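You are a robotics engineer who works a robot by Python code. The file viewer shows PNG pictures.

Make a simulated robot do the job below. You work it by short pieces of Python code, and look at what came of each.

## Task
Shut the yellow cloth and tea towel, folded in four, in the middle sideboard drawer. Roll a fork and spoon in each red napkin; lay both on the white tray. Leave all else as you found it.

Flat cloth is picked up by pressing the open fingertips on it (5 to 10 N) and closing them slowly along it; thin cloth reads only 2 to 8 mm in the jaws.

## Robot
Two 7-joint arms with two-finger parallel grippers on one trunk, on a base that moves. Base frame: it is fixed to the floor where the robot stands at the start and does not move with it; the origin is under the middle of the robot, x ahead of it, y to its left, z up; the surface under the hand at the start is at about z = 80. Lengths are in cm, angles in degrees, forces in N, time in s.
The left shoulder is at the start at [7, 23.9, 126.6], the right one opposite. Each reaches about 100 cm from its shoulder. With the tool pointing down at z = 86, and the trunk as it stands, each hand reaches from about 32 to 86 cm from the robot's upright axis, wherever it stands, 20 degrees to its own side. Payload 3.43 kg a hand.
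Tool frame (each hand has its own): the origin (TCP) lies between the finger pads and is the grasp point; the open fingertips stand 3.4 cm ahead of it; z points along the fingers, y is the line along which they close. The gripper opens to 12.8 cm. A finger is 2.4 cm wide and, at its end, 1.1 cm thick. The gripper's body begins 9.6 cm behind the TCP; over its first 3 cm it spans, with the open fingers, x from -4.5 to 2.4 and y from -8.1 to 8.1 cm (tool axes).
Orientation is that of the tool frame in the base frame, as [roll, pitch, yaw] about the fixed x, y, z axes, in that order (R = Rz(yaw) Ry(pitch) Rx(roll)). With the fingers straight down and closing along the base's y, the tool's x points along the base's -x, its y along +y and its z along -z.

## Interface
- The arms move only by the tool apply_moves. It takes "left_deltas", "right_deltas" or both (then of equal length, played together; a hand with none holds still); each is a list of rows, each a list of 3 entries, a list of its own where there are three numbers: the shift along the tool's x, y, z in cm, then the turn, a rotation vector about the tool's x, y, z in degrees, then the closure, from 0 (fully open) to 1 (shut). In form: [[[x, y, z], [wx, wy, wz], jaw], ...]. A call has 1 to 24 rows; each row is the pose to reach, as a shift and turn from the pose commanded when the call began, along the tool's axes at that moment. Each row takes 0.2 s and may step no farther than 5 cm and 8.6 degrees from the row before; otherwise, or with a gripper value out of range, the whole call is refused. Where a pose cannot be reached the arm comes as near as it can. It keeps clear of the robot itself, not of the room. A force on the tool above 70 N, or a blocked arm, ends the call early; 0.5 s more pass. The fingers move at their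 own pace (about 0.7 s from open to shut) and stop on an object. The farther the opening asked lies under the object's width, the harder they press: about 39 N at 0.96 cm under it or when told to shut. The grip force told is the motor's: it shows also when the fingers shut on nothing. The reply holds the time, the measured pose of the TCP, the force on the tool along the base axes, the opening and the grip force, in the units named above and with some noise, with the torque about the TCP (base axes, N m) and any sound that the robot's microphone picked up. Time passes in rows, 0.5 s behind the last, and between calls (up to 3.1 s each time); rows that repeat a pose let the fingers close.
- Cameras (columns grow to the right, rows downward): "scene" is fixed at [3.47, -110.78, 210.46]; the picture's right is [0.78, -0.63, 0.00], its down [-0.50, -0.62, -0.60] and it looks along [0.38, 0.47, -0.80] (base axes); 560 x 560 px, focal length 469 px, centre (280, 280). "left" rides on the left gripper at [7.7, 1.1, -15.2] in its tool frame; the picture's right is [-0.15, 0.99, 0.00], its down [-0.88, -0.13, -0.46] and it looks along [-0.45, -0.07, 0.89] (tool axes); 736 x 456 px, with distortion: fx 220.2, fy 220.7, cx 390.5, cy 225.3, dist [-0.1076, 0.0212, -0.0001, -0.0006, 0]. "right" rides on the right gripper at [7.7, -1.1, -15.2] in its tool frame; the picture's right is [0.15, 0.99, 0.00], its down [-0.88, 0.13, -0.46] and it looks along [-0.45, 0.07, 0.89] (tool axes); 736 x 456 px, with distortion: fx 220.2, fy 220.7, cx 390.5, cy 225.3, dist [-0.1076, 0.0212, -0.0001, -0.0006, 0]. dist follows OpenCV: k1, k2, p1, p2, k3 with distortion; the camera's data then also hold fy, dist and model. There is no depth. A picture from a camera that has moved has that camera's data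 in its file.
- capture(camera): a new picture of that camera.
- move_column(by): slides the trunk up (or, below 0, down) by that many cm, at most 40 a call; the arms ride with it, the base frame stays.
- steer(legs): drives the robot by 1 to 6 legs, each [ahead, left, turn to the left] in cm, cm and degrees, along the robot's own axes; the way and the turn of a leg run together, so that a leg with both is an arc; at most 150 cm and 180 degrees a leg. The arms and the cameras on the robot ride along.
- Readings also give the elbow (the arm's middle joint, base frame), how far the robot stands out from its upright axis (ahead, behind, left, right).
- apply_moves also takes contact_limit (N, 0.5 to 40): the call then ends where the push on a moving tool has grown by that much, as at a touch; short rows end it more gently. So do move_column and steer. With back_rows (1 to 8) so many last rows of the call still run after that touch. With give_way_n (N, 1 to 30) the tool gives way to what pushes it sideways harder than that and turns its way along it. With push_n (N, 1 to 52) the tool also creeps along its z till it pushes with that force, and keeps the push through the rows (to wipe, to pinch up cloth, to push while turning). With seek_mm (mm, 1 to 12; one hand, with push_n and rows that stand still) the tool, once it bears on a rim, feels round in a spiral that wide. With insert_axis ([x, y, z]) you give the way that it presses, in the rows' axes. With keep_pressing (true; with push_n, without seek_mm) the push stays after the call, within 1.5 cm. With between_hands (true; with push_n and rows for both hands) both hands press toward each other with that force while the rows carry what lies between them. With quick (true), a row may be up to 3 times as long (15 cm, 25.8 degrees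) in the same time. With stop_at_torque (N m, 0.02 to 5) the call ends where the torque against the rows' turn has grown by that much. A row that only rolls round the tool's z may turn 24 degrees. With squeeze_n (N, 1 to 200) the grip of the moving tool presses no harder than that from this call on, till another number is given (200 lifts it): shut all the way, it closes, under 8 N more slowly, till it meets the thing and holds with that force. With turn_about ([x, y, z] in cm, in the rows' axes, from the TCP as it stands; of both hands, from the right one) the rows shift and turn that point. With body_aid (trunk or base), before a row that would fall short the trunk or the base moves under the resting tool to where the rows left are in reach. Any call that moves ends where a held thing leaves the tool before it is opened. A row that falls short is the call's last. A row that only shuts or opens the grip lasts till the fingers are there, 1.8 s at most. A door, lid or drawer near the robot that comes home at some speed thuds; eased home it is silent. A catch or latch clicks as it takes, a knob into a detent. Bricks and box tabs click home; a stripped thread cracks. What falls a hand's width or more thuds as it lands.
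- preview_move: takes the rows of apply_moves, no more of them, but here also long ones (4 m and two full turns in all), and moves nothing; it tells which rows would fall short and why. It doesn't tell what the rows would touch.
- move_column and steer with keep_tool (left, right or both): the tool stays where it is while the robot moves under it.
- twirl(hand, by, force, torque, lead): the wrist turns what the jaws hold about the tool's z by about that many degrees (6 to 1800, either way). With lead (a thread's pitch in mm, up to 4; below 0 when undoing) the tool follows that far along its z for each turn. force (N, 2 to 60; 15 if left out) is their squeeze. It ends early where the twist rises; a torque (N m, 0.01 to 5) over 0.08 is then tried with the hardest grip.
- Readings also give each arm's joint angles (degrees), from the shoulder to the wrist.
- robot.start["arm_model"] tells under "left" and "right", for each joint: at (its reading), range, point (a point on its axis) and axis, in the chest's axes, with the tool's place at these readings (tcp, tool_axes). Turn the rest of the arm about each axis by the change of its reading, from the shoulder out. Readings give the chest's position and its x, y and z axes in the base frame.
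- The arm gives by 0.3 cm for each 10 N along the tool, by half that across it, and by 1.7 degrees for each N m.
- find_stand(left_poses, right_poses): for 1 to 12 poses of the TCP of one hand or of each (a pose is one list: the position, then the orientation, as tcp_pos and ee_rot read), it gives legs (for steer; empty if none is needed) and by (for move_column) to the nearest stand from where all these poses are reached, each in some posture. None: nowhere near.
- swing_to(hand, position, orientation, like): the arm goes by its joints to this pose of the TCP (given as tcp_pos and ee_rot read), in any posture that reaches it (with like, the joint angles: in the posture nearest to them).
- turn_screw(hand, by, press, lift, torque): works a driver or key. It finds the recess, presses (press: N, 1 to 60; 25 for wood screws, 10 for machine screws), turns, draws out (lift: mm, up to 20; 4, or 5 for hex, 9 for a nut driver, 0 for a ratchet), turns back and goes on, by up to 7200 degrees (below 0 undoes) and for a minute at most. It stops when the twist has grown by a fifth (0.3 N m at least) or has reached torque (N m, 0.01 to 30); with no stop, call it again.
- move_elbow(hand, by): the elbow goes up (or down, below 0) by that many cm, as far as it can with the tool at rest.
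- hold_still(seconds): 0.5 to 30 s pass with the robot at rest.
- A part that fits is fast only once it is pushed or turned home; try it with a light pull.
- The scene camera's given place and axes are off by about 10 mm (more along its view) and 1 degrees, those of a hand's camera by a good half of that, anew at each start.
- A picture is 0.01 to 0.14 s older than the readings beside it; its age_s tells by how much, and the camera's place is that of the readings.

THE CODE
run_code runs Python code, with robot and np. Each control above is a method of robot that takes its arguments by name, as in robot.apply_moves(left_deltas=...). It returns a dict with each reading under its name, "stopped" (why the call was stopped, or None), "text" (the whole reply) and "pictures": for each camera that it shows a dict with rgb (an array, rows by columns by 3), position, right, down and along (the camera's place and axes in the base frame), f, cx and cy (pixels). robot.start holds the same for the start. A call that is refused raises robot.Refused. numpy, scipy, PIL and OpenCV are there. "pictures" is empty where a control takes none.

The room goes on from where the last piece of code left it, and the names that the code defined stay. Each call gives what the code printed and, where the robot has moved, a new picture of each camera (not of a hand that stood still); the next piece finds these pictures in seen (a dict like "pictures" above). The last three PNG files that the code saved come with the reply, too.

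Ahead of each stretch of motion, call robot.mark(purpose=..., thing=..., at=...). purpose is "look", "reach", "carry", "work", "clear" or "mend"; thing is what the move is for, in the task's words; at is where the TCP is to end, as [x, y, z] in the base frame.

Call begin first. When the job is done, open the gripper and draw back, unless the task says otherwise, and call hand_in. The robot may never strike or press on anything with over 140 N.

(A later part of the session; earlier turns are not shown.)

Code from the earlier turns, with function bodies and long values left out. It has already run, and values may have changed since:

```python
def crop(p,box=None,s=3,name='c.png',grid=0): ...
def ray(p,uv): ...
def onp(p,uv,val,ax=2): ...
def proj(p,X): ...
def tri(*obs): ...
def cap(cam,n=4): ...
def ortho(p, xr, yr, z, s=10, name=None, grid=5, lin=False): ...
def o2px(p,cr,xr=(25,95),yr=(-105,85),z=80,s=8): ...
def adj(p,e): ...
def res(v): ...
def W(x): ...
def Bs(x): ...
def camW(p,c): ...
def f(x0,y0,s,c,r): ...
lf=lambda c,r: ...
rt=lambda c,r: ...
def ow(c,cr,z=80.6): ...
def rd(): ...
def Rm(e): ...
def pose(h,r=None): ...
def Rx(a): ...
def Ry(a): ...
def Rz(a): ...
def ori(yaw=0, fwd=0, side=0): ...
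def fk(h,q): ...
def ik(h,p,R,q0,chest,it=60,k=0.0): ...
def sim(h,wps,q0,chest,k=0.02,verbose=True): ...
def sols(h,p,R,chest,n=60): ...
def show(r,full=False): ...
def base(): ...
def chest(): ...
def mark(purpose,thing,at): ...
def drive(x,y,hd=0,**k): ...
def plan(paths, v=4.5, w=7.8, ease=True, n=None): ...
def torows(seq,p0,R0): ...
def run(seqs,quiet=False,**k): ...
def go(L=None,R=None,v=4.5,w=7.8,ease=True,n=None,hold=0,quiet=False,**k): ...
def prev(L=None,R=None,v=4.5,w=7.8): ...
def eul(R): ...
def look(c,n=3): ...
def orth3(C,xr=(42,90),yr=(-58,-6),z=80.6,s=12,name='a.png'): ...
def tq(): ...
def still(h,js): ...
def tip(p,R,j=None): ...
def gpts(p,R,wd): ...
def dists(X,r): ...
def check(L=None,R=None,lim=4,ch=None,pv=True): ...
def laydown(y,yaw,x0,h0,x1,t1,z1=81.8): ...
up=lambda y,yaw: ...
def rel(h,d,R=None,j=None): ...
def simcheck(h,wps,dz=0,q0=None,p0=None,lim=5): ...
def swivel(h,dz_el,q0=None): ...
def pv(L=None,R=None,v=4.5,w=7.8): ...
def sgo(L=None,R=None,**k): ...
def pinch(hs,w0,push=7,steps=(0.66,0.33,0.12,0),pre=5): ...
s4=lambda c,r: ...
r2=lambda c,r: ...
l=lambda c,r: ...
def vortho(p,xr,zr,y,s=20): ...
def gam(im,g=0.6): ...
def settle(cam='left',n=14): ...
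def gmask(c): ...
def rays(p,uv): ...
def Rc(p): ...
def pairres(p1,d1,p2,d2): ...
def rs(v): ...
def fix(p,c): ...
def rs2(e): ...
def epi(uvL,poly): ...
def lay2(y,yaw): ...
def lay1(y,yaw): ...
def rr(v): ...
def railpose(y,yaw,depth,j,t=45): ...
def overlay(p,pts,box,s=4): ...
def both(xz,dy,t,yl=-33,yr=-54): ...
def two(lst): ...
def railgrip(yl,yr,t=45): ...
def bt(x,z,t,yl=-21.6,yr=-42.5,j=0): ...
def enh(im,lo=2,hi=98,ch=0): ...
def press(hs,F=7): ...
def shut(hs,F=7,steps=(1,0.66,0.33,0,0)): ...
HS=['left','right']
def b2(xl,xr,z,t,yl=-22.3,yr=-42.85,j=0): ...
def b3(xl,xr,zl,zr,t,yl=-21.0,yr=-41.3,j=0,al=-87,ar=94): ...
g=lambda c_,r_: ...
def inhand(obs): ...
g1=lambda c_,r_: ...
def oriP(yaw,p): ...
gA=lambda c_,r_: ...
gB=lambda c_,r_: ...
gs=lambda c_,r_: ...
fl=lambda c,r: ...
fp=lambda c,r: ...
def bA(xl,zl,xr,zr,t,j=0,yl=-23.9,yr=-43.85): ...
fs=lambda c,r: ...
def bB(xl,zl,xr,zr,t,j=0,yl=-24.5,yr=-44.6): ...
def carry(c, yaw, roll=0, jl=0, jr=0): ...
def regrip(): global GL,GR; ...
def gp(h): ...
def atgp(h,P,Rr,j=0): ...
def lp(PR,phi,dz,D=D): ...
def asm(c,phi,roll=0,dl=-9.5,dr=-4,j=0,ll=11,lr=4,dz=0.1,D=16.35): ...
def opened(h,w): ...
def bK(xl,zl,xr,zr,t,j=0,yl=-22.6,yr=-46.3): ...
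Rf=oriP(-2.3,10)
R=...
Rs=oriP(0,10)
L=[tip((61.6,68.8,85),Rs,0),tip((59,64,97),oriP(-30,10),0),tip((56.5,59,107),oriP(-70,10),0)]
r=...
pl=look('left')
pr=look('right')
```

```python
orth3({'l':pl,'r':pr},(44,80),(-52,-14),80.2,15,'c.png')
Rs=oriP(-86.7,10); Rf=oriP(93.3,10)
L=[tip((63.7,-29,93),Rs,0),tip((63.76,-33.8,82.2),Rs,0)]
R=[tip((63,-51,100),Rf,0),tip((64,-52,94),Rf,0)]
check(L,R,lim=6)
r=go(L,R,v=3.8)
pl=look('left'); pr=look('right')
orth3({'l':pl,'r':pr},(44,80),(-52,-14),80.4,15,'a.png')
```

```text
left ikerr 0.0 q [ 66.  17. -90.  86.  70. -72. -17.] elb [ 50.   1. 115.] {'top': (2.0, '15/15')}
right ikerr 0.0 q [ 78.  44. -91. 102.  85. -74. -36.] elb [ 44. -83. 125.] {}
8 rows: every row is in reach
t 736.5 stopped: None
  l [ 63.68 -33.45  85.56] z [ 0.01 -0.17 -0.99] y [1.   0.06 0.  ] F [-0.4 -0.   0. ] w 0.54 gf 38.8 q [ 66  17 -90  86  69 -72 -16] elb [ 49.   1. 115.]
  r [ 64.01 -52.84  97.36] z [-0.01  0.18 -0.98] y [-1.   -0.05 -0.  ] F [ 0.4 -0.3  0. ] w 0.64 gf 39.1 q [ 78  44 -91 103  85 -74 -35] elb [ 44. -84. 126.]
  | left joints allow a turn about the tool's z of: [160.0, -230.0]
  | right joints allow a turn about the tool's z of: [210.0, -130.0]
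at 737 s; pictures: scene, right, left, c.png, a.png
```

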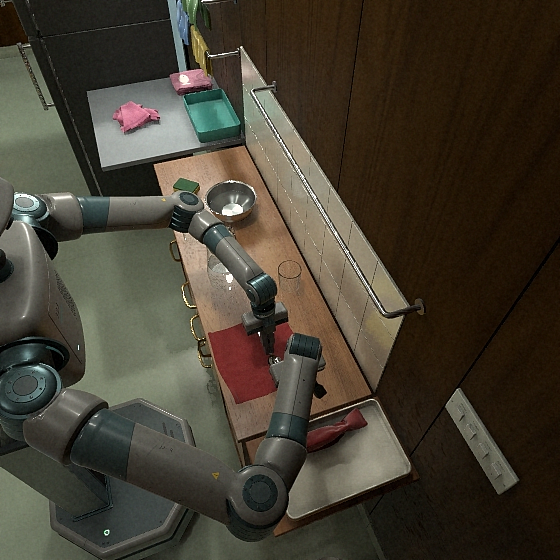

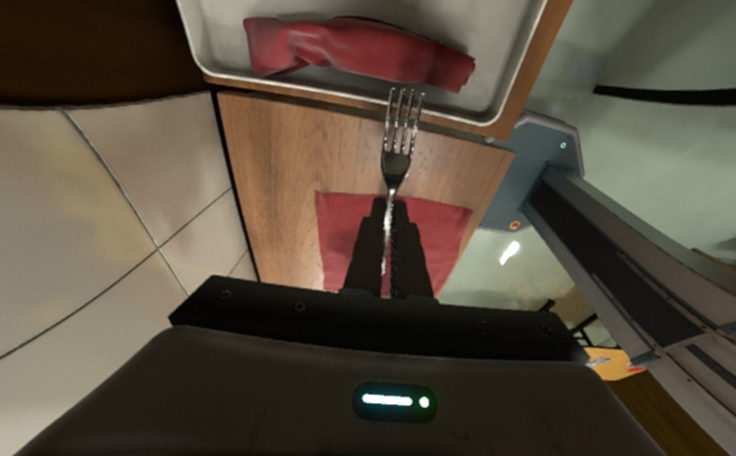

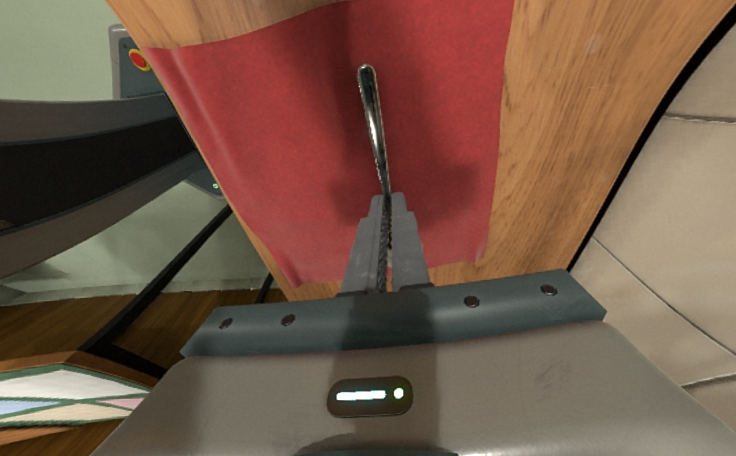

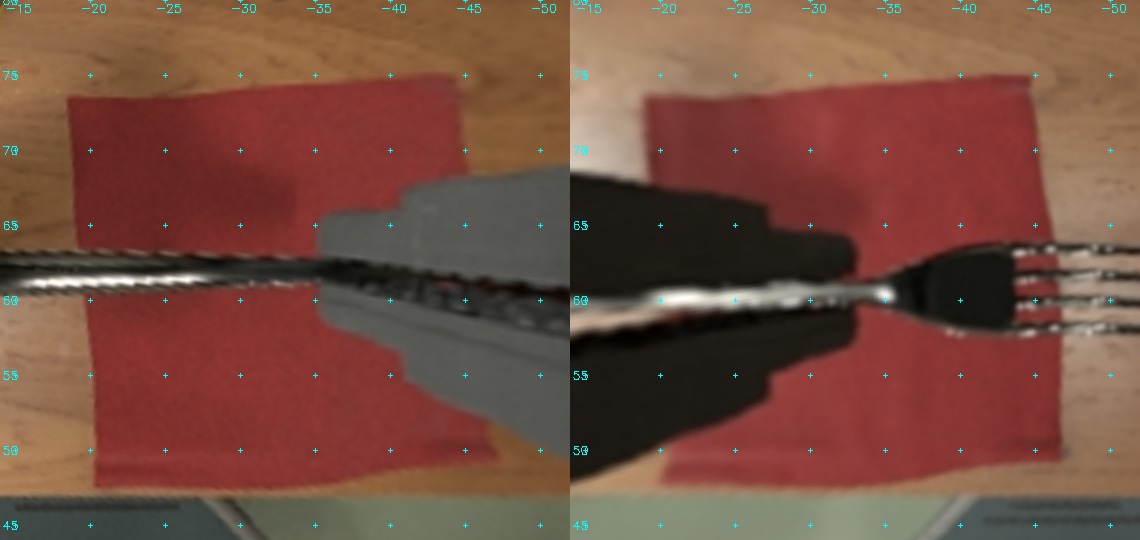

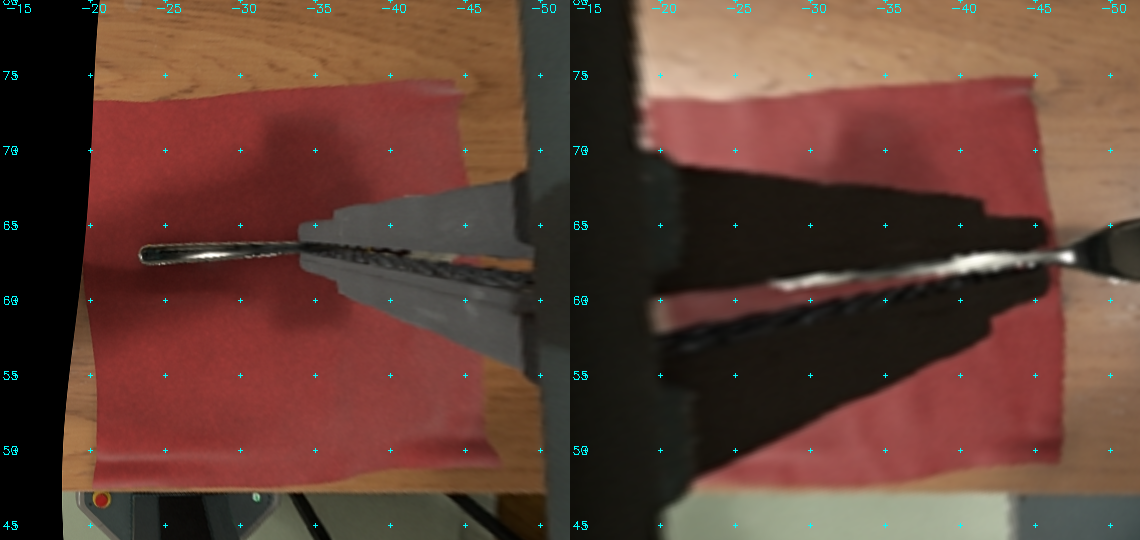

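```python
r=go([tip((63.15,-33.85,80.72),Rs,0)],None,n=3,contact_limit=4,quiet=True)
run({'left':still('left',[2.4])},quiet=True)
p,_=pose('left')
mark('carry','second fork',(63.1,-33,85))
L=[(p+[0,0.6,3.5],Rs,2.4),tip((68,-23,89),oriP(-87,8),2.6),tip((71.5,-19.5,89),oriP(-87,8),2.6)]
R=[(pose('right')[0]+[0,1,-0.5],Rf,0),tip((63.5,-42,89.5),Rf,0),tip((63.07,-32.4,84),Rf,0)]
check(L,R,lim=6)
```

```text
left ikerr 0.0 q [ 72.  28. -86.  81.  80. -77. -35.] elb [ 49.   9. 121.] {'top': (1.5, '1/15'), 'glassB': (5.1, '15/15')}
right ikerr 0.0 q [ 70.  20. -95.  89.  75. -70. -21.] elb [ 51. -68. 118.] {'top': (3.8, '15/15')}
8 rows: every row is in reach
at 738 s; pictures: scene, left
```

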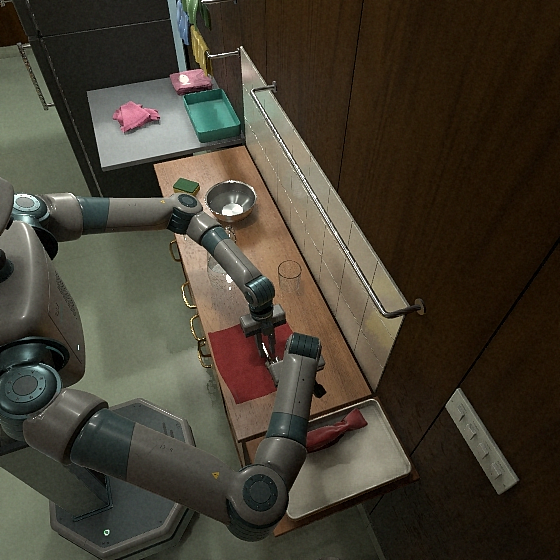

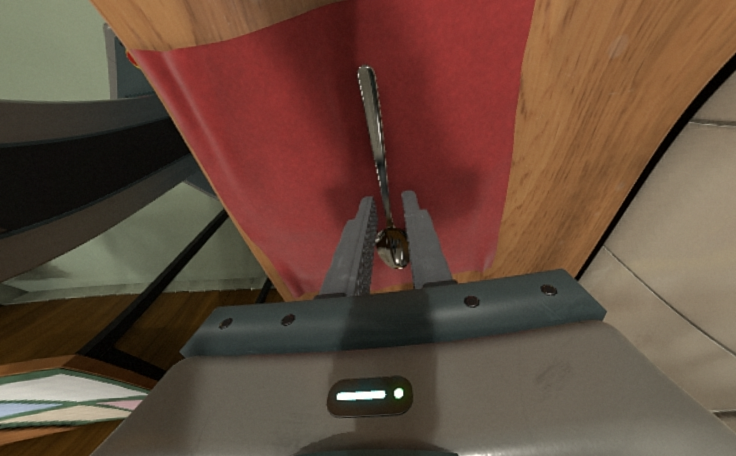

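```python
pl0=look('left')
print('spoon end',onp(pl0,(366,66),80.5).round(2),'root',onp(pl0,(389.5,226),81.9).round(2),'tip',onp(pl0,(398,269),81.7).round(2))
r=go(L,R,v=3.6)
pl=look('left'); pr=look('right'); sc=look('scene',3)
crop(pr,(290,40,490,300),4,'a.png',grid=10); orth3({'l':pl,'r':pr},(44,80),(-52,-14),81.3,18,'b.png')
```

```text
spoon end [ 62.67 -23.08  80.5 ] root [ 63.05 -35.36  81.9 ] tip [ 63.41 -41.54  81.7 ]
t 741.5 stopped: None
  l [ 71.51 -19.04  92.39] z [ 0.01 -0.14 -0.99] y [1.   0.05 0.01] F [-0.3 -0.4  0.8] w 2.43 gf 0.0 q [ 72  28 -86  82  79 -76 -34] elb [ 48.   9. 121.]
  r [ 63.1  -33.02  87.28] z [-0.01  0.17 -0.99] y [-1.   -0.06  0.  ] F [ 0.5 -0.6 -0.5] w 0.64 gf 39.4 q [ 70  20 -94  90  74 -70 -21] elb [ 50. -68. 118.]
  | left joints allow a turn about the tool's z of: [130.0, -210.0]
  | right joints allow a turn about the tool's z of: [230.0, -150.0]
at 742 s; pictures: scene, right, left, a.png, b.png
```

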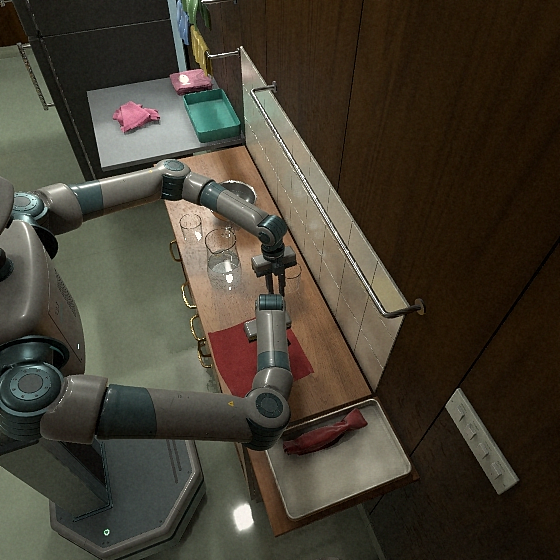

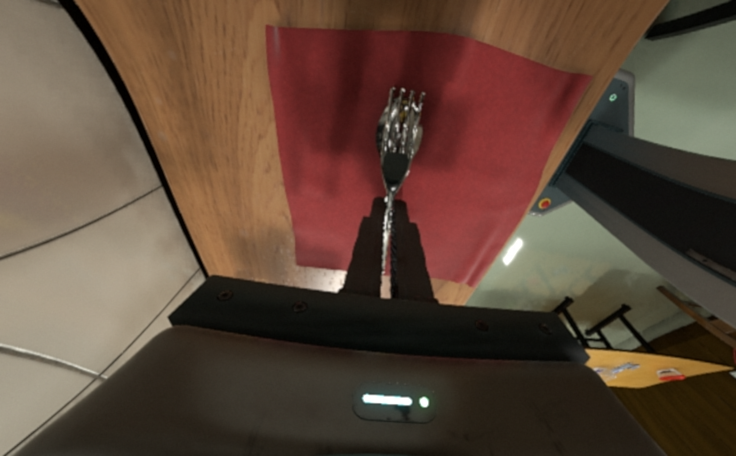

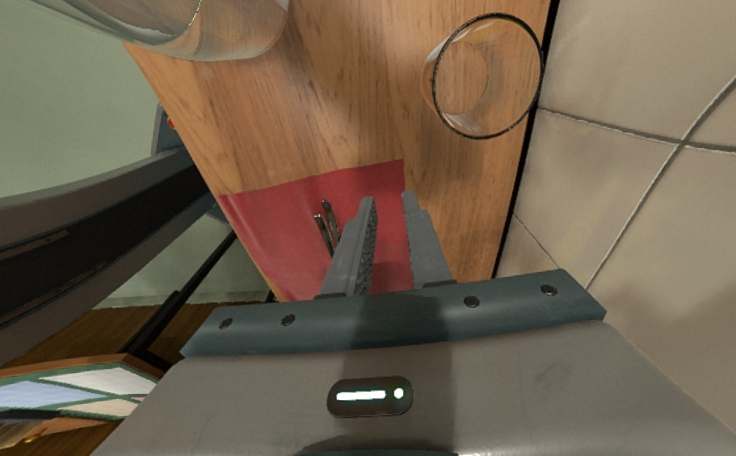

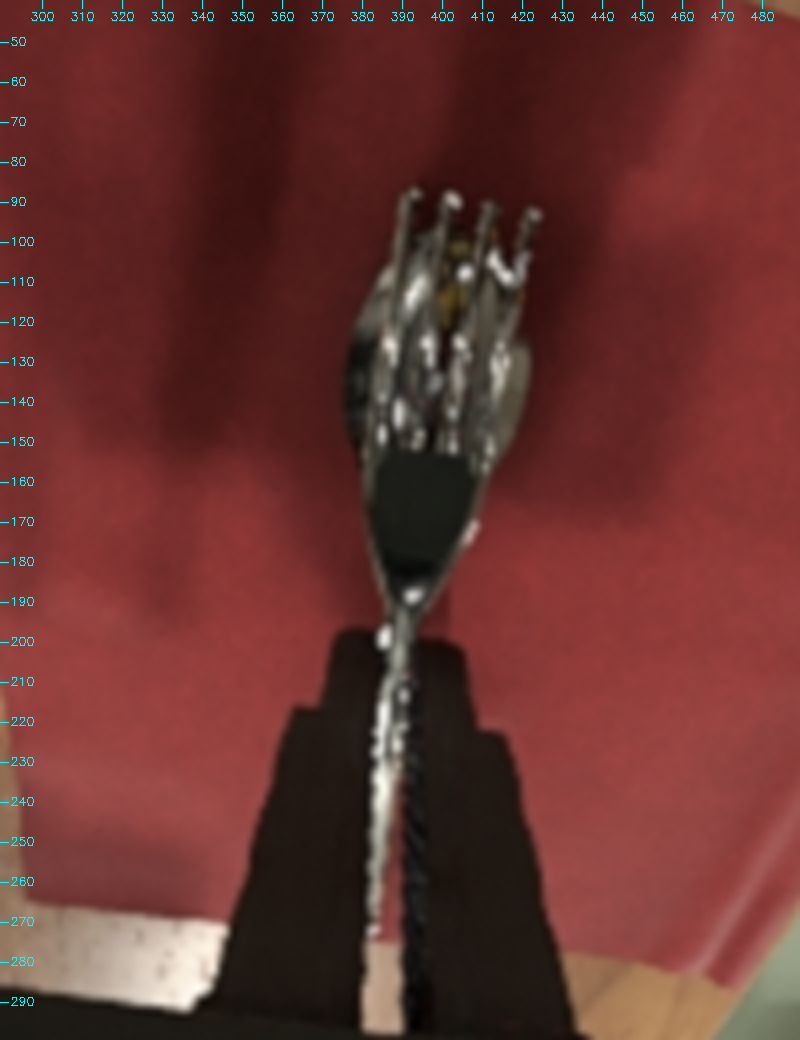

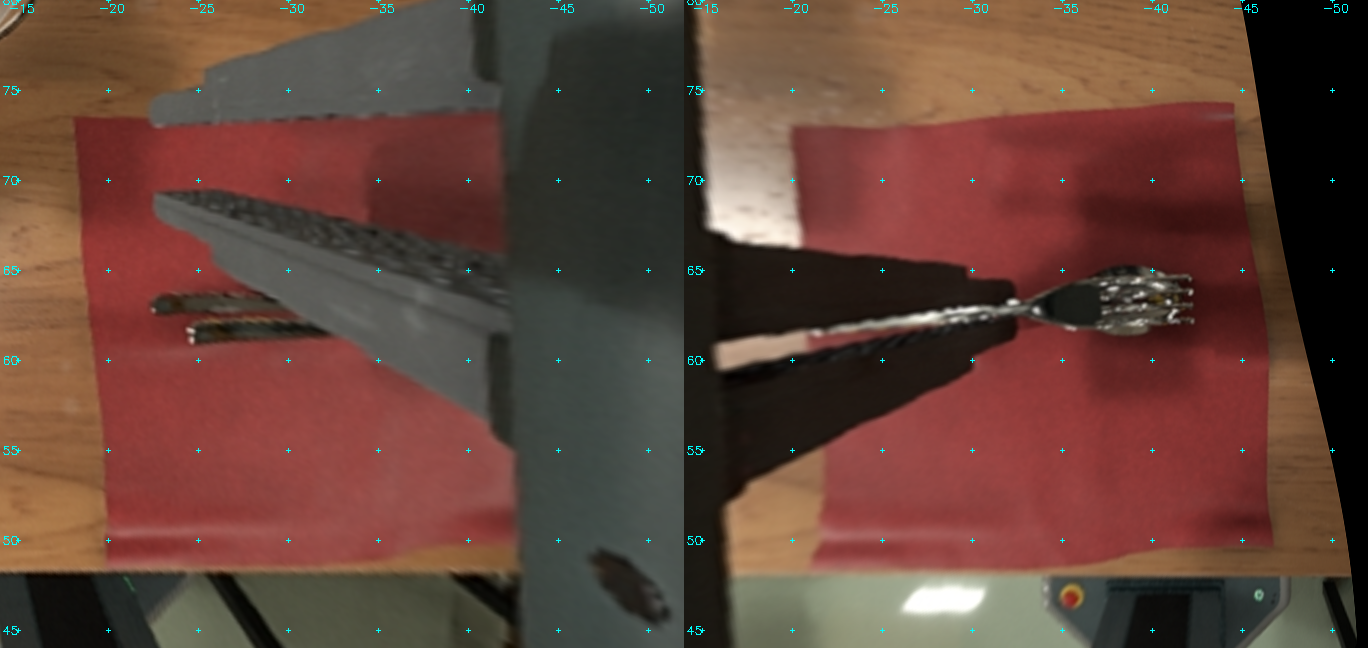

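```python
Rf=oriP(92.5,10)
r=go(None,[tip((63.02,-32.4,81.7),Rf,0)],n=6,contact_limit=3)
run({'right':still('right',[2.2])},quiet=True)
p,_=pose('right')
mark('reach','second red napkin',(73.1,-42,83.7))
L=[(pose('left')[0]+[0,-0.2,-0.5],None,2.4),((71.7,-20.5,88.5),ori(-87),2.4),((71.8,-21,86),ori(-87),2.4)]
R=[(p+[0,-0.5,3.3],Rf,2.2),tip((69,-38,86),oriP(93,4),2.4),((73.1,-42,86),ori(93),2.4)]
check(L,R,pv=False)
go(L,R,v=3.3)
pl=look('left'); pr=look('right'); sc=look('scene',3)
orth3({'l':pl,'r':pr,'s':sc},(44,80),(-52,-14),80.4,15,'b.png'); crop(pr,(340,120,560,310),4,'a.png',grid=10)
```

```text
t 743.5 stopped: stopped in row 6 (right hand): the force on the tool changed by as much as was asked; the commanded pose now lies on the row's line, as far along as the tool got
  l [ 71.48 -19.03  92.37] z [ 0.01 -0.14 -0.99] y [1.   0.05 0.01] F [-0.1 -0.6  0.7] w 2.43 gf 0.1 q [ 72  28 -86  82  79 -76 -34] elb [ 48.   9. 121.]
  r [ 63.02 -33.03  85.36] z [-0.    0.17 -0.99] y [-1.   -0.04 -0.  ] F [ 0.4 -0.6 -0.9] w 0.64 gf 39.0 q [ 68  19 -95  89  72 -69 -21] elb [ 50. -67. 117.]
  | right joints allow a turn about the tool's z of: [240.0, -150.0]
  | stopped in row 6 (right hand): the force on the tool changed by as much as was asked; the commanded pose now lies on the row's line, as far along as the tool got
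left ikerr 0.0 q [ 70.  20. -91.  72.  74. -77. -33.] elb [ 50.   3. 118.] {'top': (2.6, '10/10')}
right ikerr 0.0 q [ 72.  18. -96.  69.  78. -74. -39.] elb [ 52. -66. 120.] {'top': (2.6, '10/10')}
t 746.2 stopped: None
  l [ 71.78 -21.04  85.98] z [-0. -0. -1.] y [ 1.    0.05 -0.  ] F [-0.4 -0.4  1. ] w 2.43 gf 0.1 q [ 69  21 -90  73  73 -77 -33] elb [ 50.   4. 118.]
  r [ 73.13 -42.09  85.99] z [-0.    0.01 -1.  ] y [-1.   -0.05  0.  ] F [ 0.4 -0.2  0.2] w 2.24 gf 0.0 q [ 72  18 -96  69  78 -74 -39] elb [ 51. -66. 120.]
  | left joints allow a turn about the tool's z of: [140.0, -250.0]
  | right joints allow a turn about the tool's z of: [260.0, -130.0]
at 746 s; pictures: scene, right, left, b.png, a.png
```

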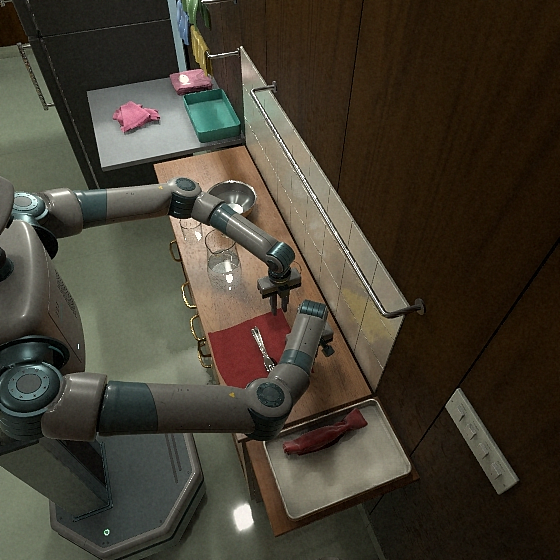

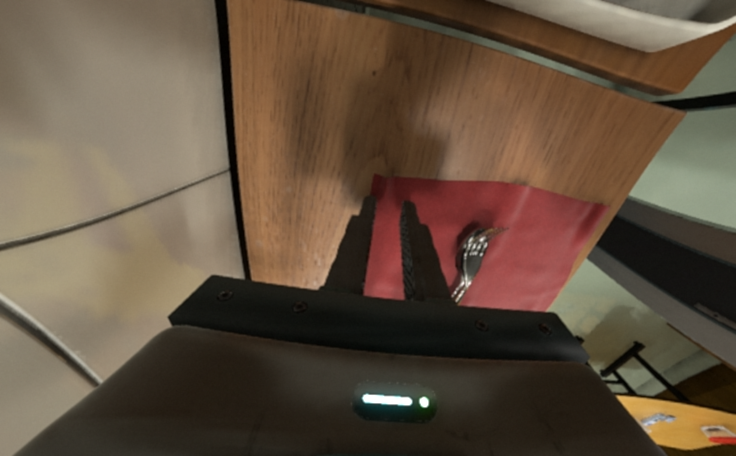

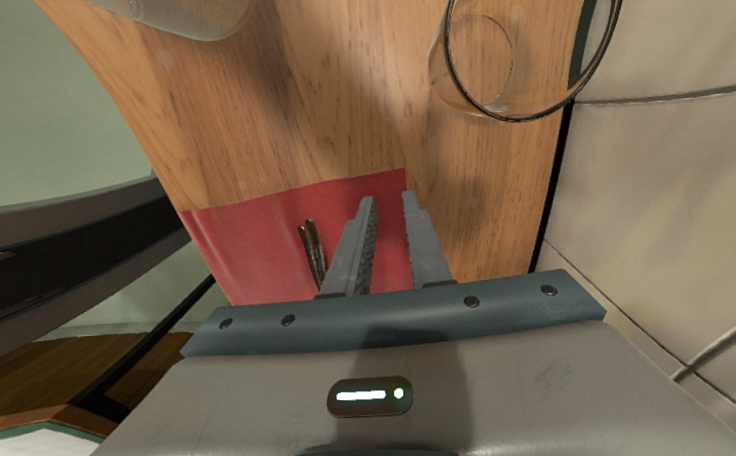

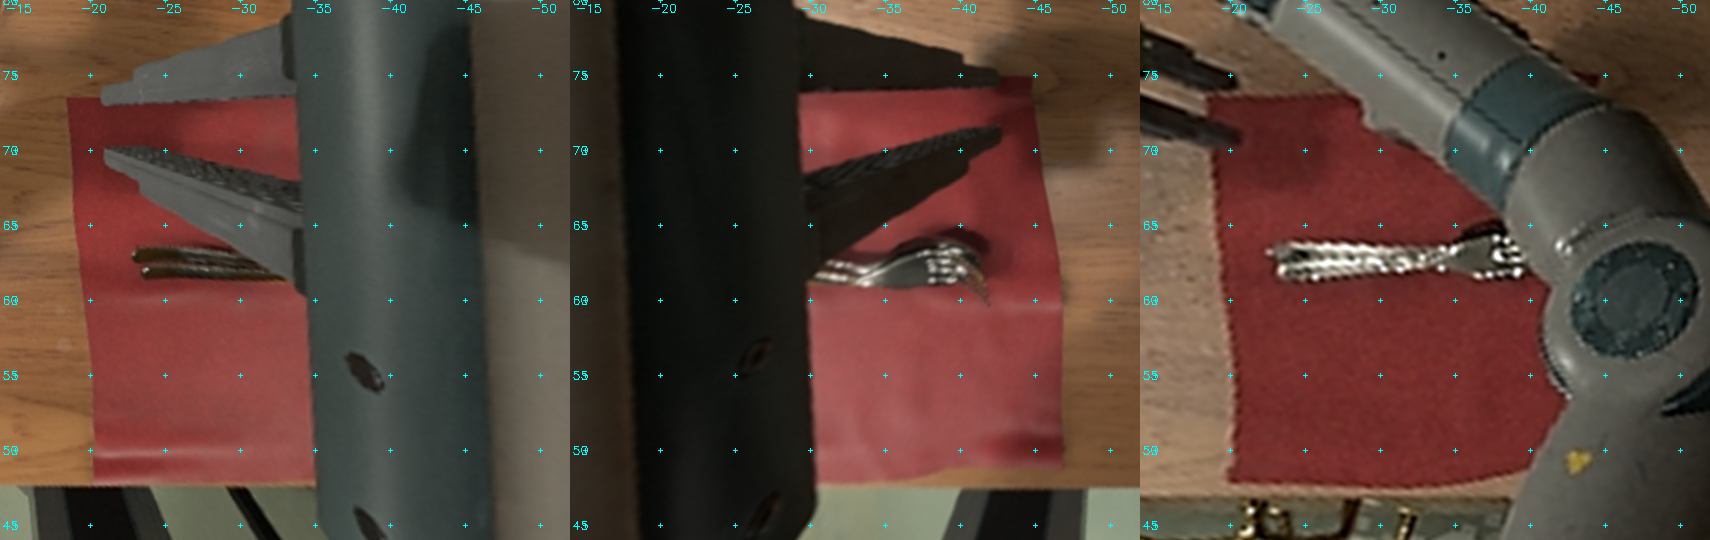

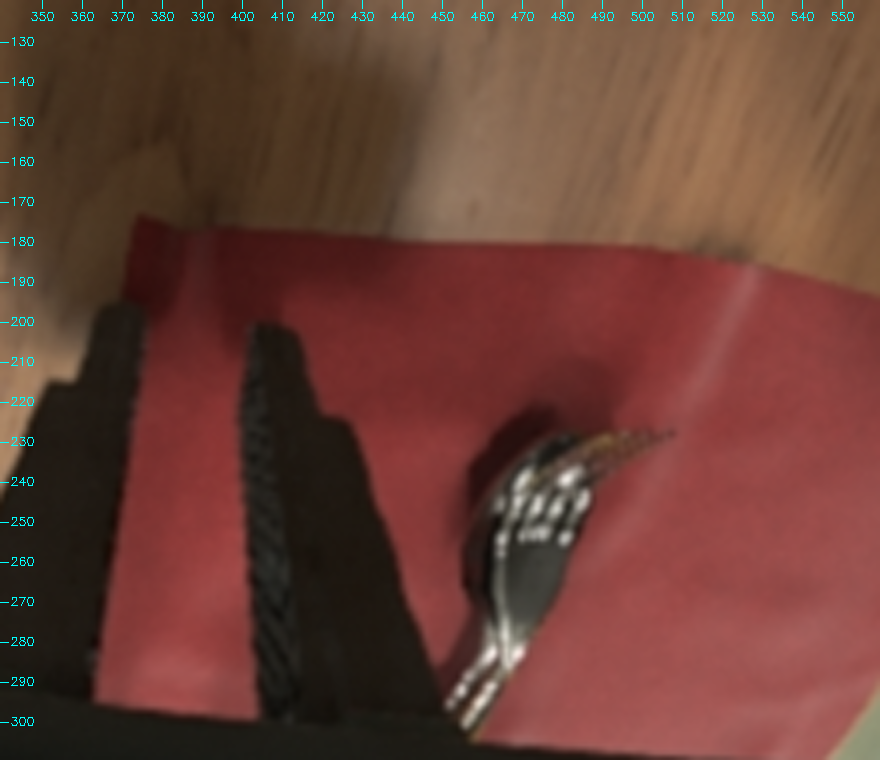

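```python
go([((71.8,-21,83.75),ori(-87),2.4)],[((73.15,-42.1,83.9),ori(93),2.4)],v=1.5,quiet=True)
press(HS); shut(HS)
pl=look('left'); pr=look('right'); sc=look('scene',3)
orth3({'l':pl,'r':pr,'s':sc},(44,80),(-52,-14),80.4,15,'b.png'); crop(pr,(340,120,560,310),4,'a.png',grid=10)
```

```text
press [np.float64(83.45), np.float64(83.72)] [8.6 6.9]
t 764.3 stopped: None
  l [ 71.86 -20.99  83.45] z [ 0.01 -0.   -1.  ] y [1.   0.06 0.01] F [-2.1 -0.2  8. ] w 0.19 gf 19.3 q [ 67  20 -90  70  71 -76 -34] elb [ 49.   3. 116.]
  r [ 73.17 -42.03  83.72] z [ 0.01  0.   -1.  ] y [-1.   -0.05 -0.01] F [0.5 0.3 6.2] w 0.19 gf 22.2 q [ 70  17 -95  67  76 -72 -40] elb [ 51. -66. 118.]
  | left joints allow a turn about the tool's z of: [140.0, -250.0]
  | right joints allow a turn about the tool's z of: [220.0, -130.0]
at 764 s; pictures: scene, right, left, b.png, a.png
```

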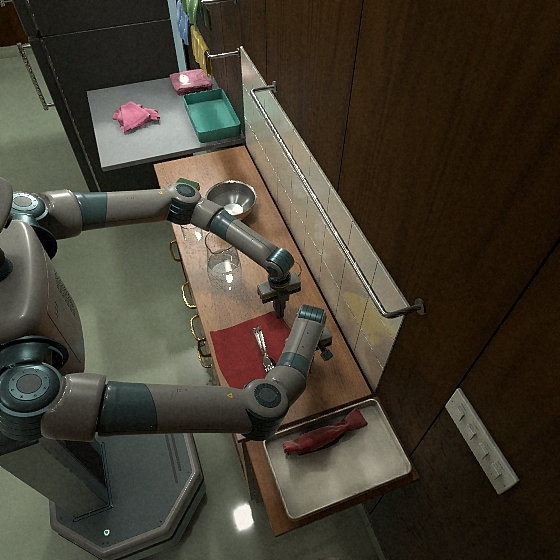

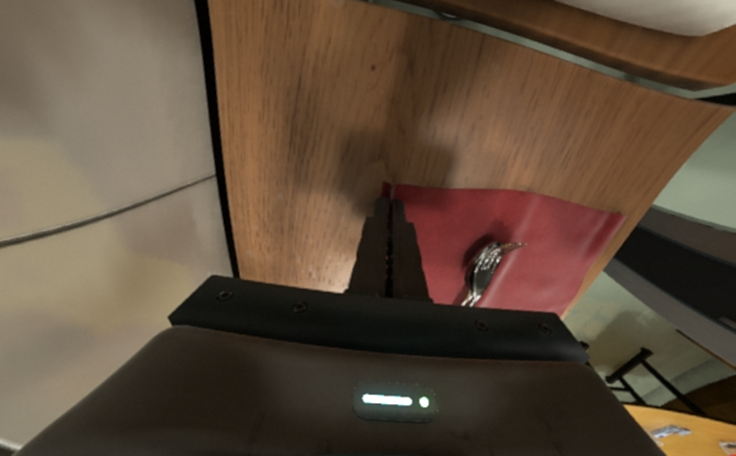

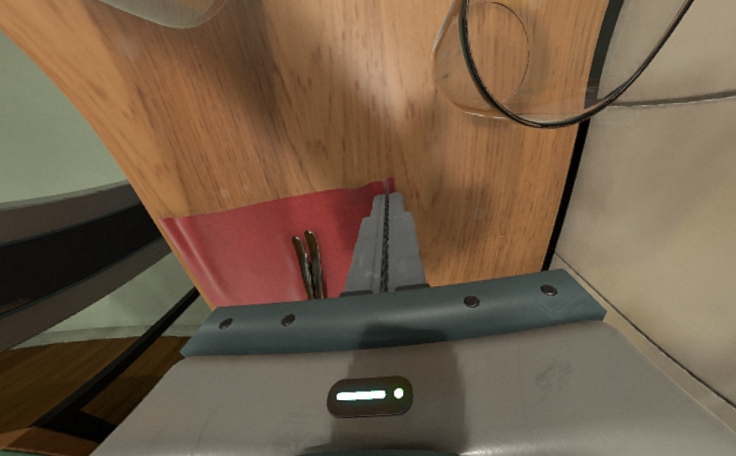

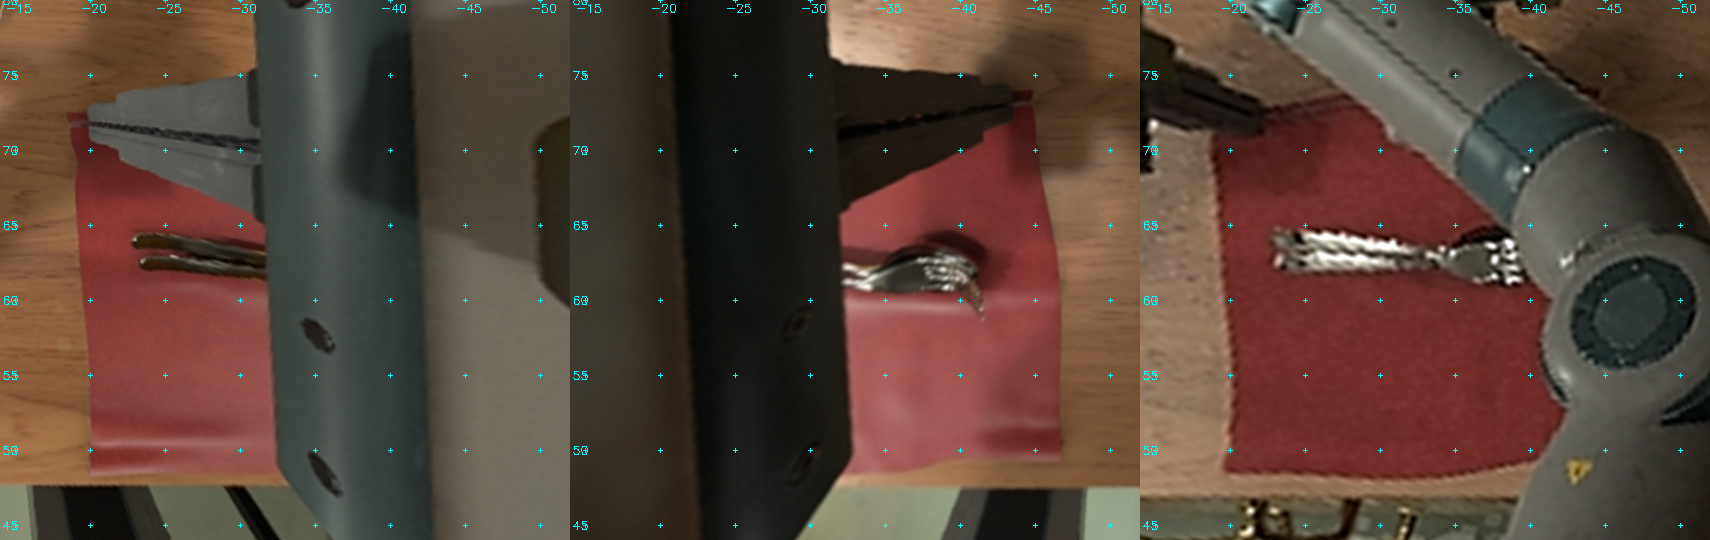

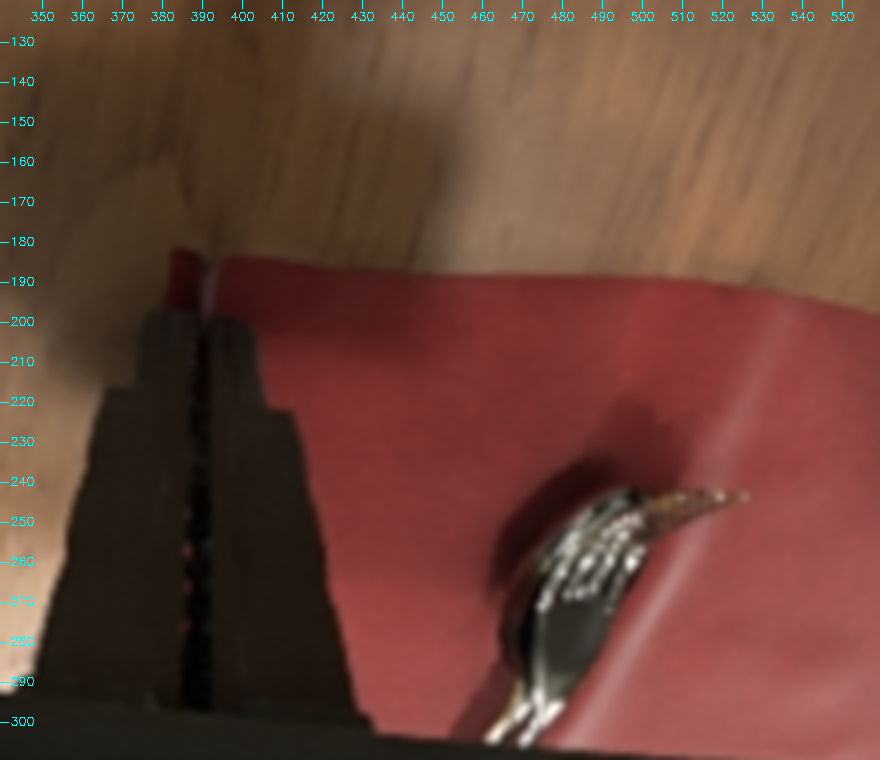

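```python
def bA(xl,zl,xr,zr,t,j=0,yl=-21.1,yr=-42.1,al=-88,ar=92): return tip((xl,yl,zl),ori(al,t),j),tip((xr,yr,zr),ori(ar,t),j)
L,R=two([bA(71.3,82.6,72.5,82.8,4),bA(68.8,85.8,69.6,86.7,14),bA(64.8,87.2,65,88.3,26),bA(61.5,86,61.2,86.7,37),bA(60.1,83.7,59.6,84,44),bA(59.9,81.8,59.6,82.0,48)])
check(L,R,lim=6)
```

```text
left ikerr 0.0 q [  54.   31. -106.  119.   -3.  -87.   16.] elb [ 41.  11. 109.] {'top': (1.0, '14/14'), 'jug': (4.3, '7/14')}
right ikerr 0.0 q [  59.   28. -113.  119.   -0.  -89.   19.] elb [ 45. -74. 111.] {'top': (1.2, '14/14')}
8 rows: every row is in reach
at 764 s; pictures: scene
```

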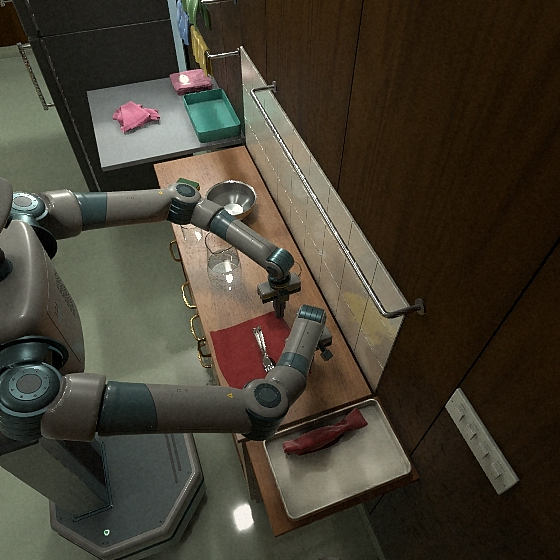

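```python
mark('work','second red napkin',L[-1][0])
go(L[:1],R[:1],v=1.8,quiet=True)
show(robot.move_elbow(hand='left',by=8))
check(L[1:],R[1:],lim=7,pv=False)
r=go(L[1:],R[1:],v=1.8)
settle('left')
pl=look('left'); pr=look('right'); sc=look('scene')
crop(pl,(330,110,530,310),4,'a.png',grid=10); crop(pr,(250,110,450,310),4,'b.png',grid=10); crop(sc,(200,300,315,415),8,'c.png')
```

```text
t 766.7 stopped: None
  l [ 71.07 -21.09  85.65] z [ 0.06  0.01 -1.  ] y [1.   0.03 0.06] F [-0.9 -1.4 -0.4] w 0.19 gf 19.8 q [  82   20 -114   79   83  -61  -25] elb [ 52.   3. 125.]
  r [ 72.26 -42.15  85.94] z [ 0.06 -0.   -1.  ] y [-1.   -0.04 -0.06] F [ 0.6 -0.3  0. ] w 0.19 gf 21.8 q [ 72  20 -96  76  72 -73 -32] elb [ 51. -68. 120.]
left ikerr 0.0 q [  70.   24. -128.  119.    3.  -87.   36.] elb [ 48.   7. 117.] {'jug': (4.4, '6/13'), 'top': (1.0, '13/13')}
right ikerr 0.0 q [  59.   28. -113.  119.   -0.  -90.   18.] elb [ 45. -74. 111.] {'top': (1.2, '13/13')}
t 769.9 stopped: None
  l [ 57.35 -21.11  84.03] z [ 0.75 -0.   -0.67] y [0.67 0.03 0.75] F [1.  0.1 0.7] w 0.19 gf 19.8 q [  69   25 -126  119    2  -87   34] elb [ 48.   7. 116.]
  r [ 57.02 -42.    84.19] z [ 0.75 -0.   -0.67] y [-0.67 -0.03 -0.75] F [-0.5 -1.2  1.4] w 0.19 gf 22.7 q [  58   28 -113  119   -1  -90   18] elb [ 44. -74. 111.]
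  | left joints allow a turn about the tool's z of: [230.0, -250.0]
  | right joints allow a turn about the tool's z of: [250.0, -220.0]
settle 2 0 None
at 771 s; pictures: scene, right, left, a.png, b.png, c.png
```

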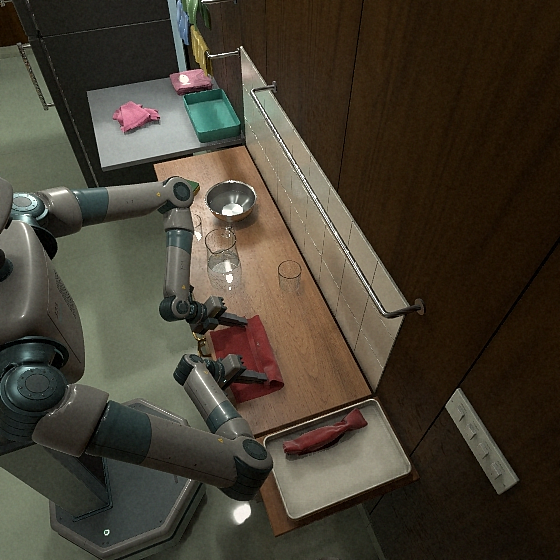

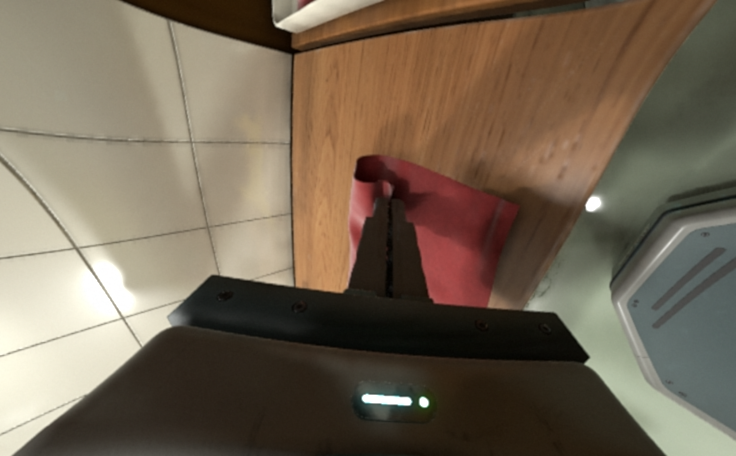

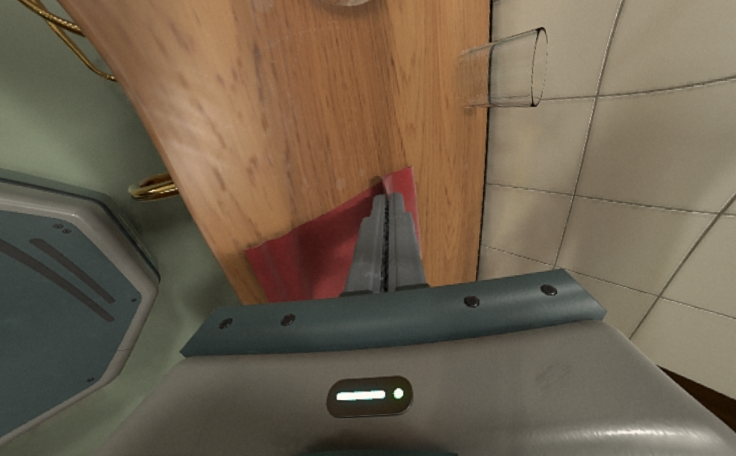

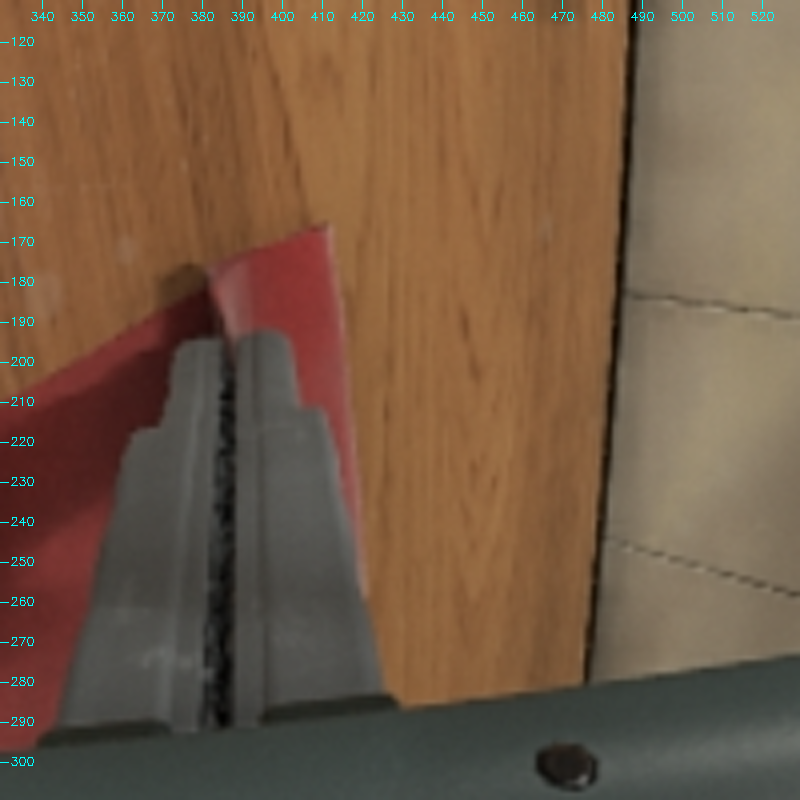

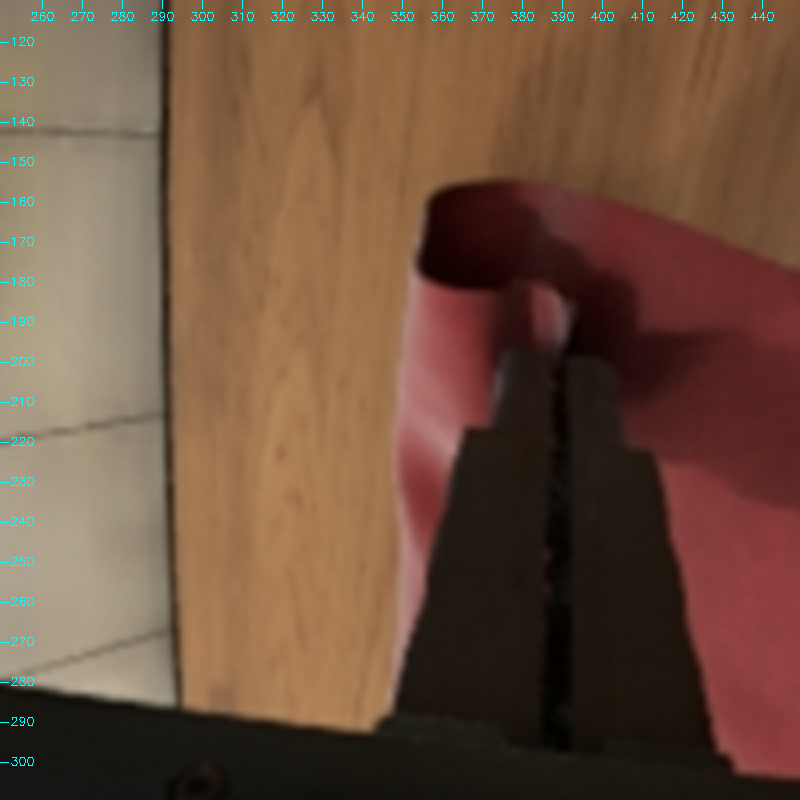

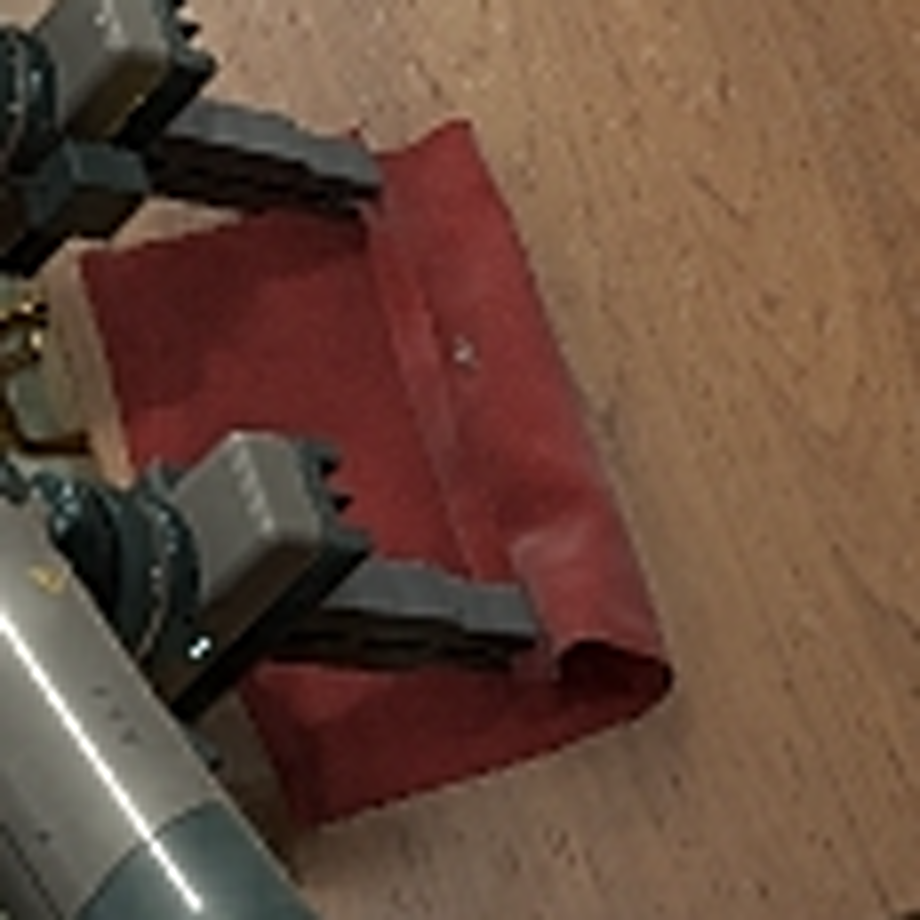

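```python
mark('reach','second red napkin',(50.1,-22.5,83.7))
L,R=two([bA(59.8,82.0,59.5,82.2,48,1.8)])
go(L,R,n=1,hold=2,quiet=True)
L,R=two([bA(57.3,83.4,57,83.6,44,2.0),bA(52.5,84.6,53,84.6,18,2.4,-22,-43.3),(tip((50.1,-22.5,82.6),ori(-88),2.4),tip((51.1,-44,82.6),ori(93),2.4))])
check(L,R,lim=6,pv=False)
go(L,R,v=3)
settle('left')
pl=look('left'); pr=look('right'); sc=look('scene')
crop(pl,(340,110,580,310),4,'a.png',grid=10); crop(pr,(200,110,440,310),4,'b.png',grid=10); orth3({'l':pl,'r':pr,'s':sc},(44,70),(-50,-15),80.3,17,'c.png')
```

```text
left ikerr 0.0 q [  79.   27. -116.  115.   67.  -68.    7.] elb [ 50.   8. 124.] {'top': (1.0, '1/14')}
right ikerr 0.0 q [  68.   33. -100.  115.   63.  -79.   -6.] elb [ 47. -77. 118.] {'top': (1.2, '1/14')}
t 774.3 stopped: None
  l [ 50.13 -22.56  86.06] z [-0.01 -0.01 -1.  ] y [ 1.    0.04 -0.01] F [ 0.1 -0.5  0.5] w 2.4 gf 0.1 q [  79   27 -116  116   67  -67    8] elb [ 50.   8. 124.]
  r [ 51.17 -43.99  86.04] z [-0.01 -0.   -1.  ] y [-1.   -0.05  0.01] F [ 0.4 -0.1  0.2] w 2.4 gf 0.0 q [  67   32 -100  115   63  -79   -5] elb [ 46. -77. 118.]
  | left joints allow a turn about the tool's z of: [190.0, -200.0]
  | right joints allow a turn about the tool's z of: [200.0, -180.0]
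settle 0 0 None
at 774 s; pictures: scene, right, left, a.png, b.png, c.png
```

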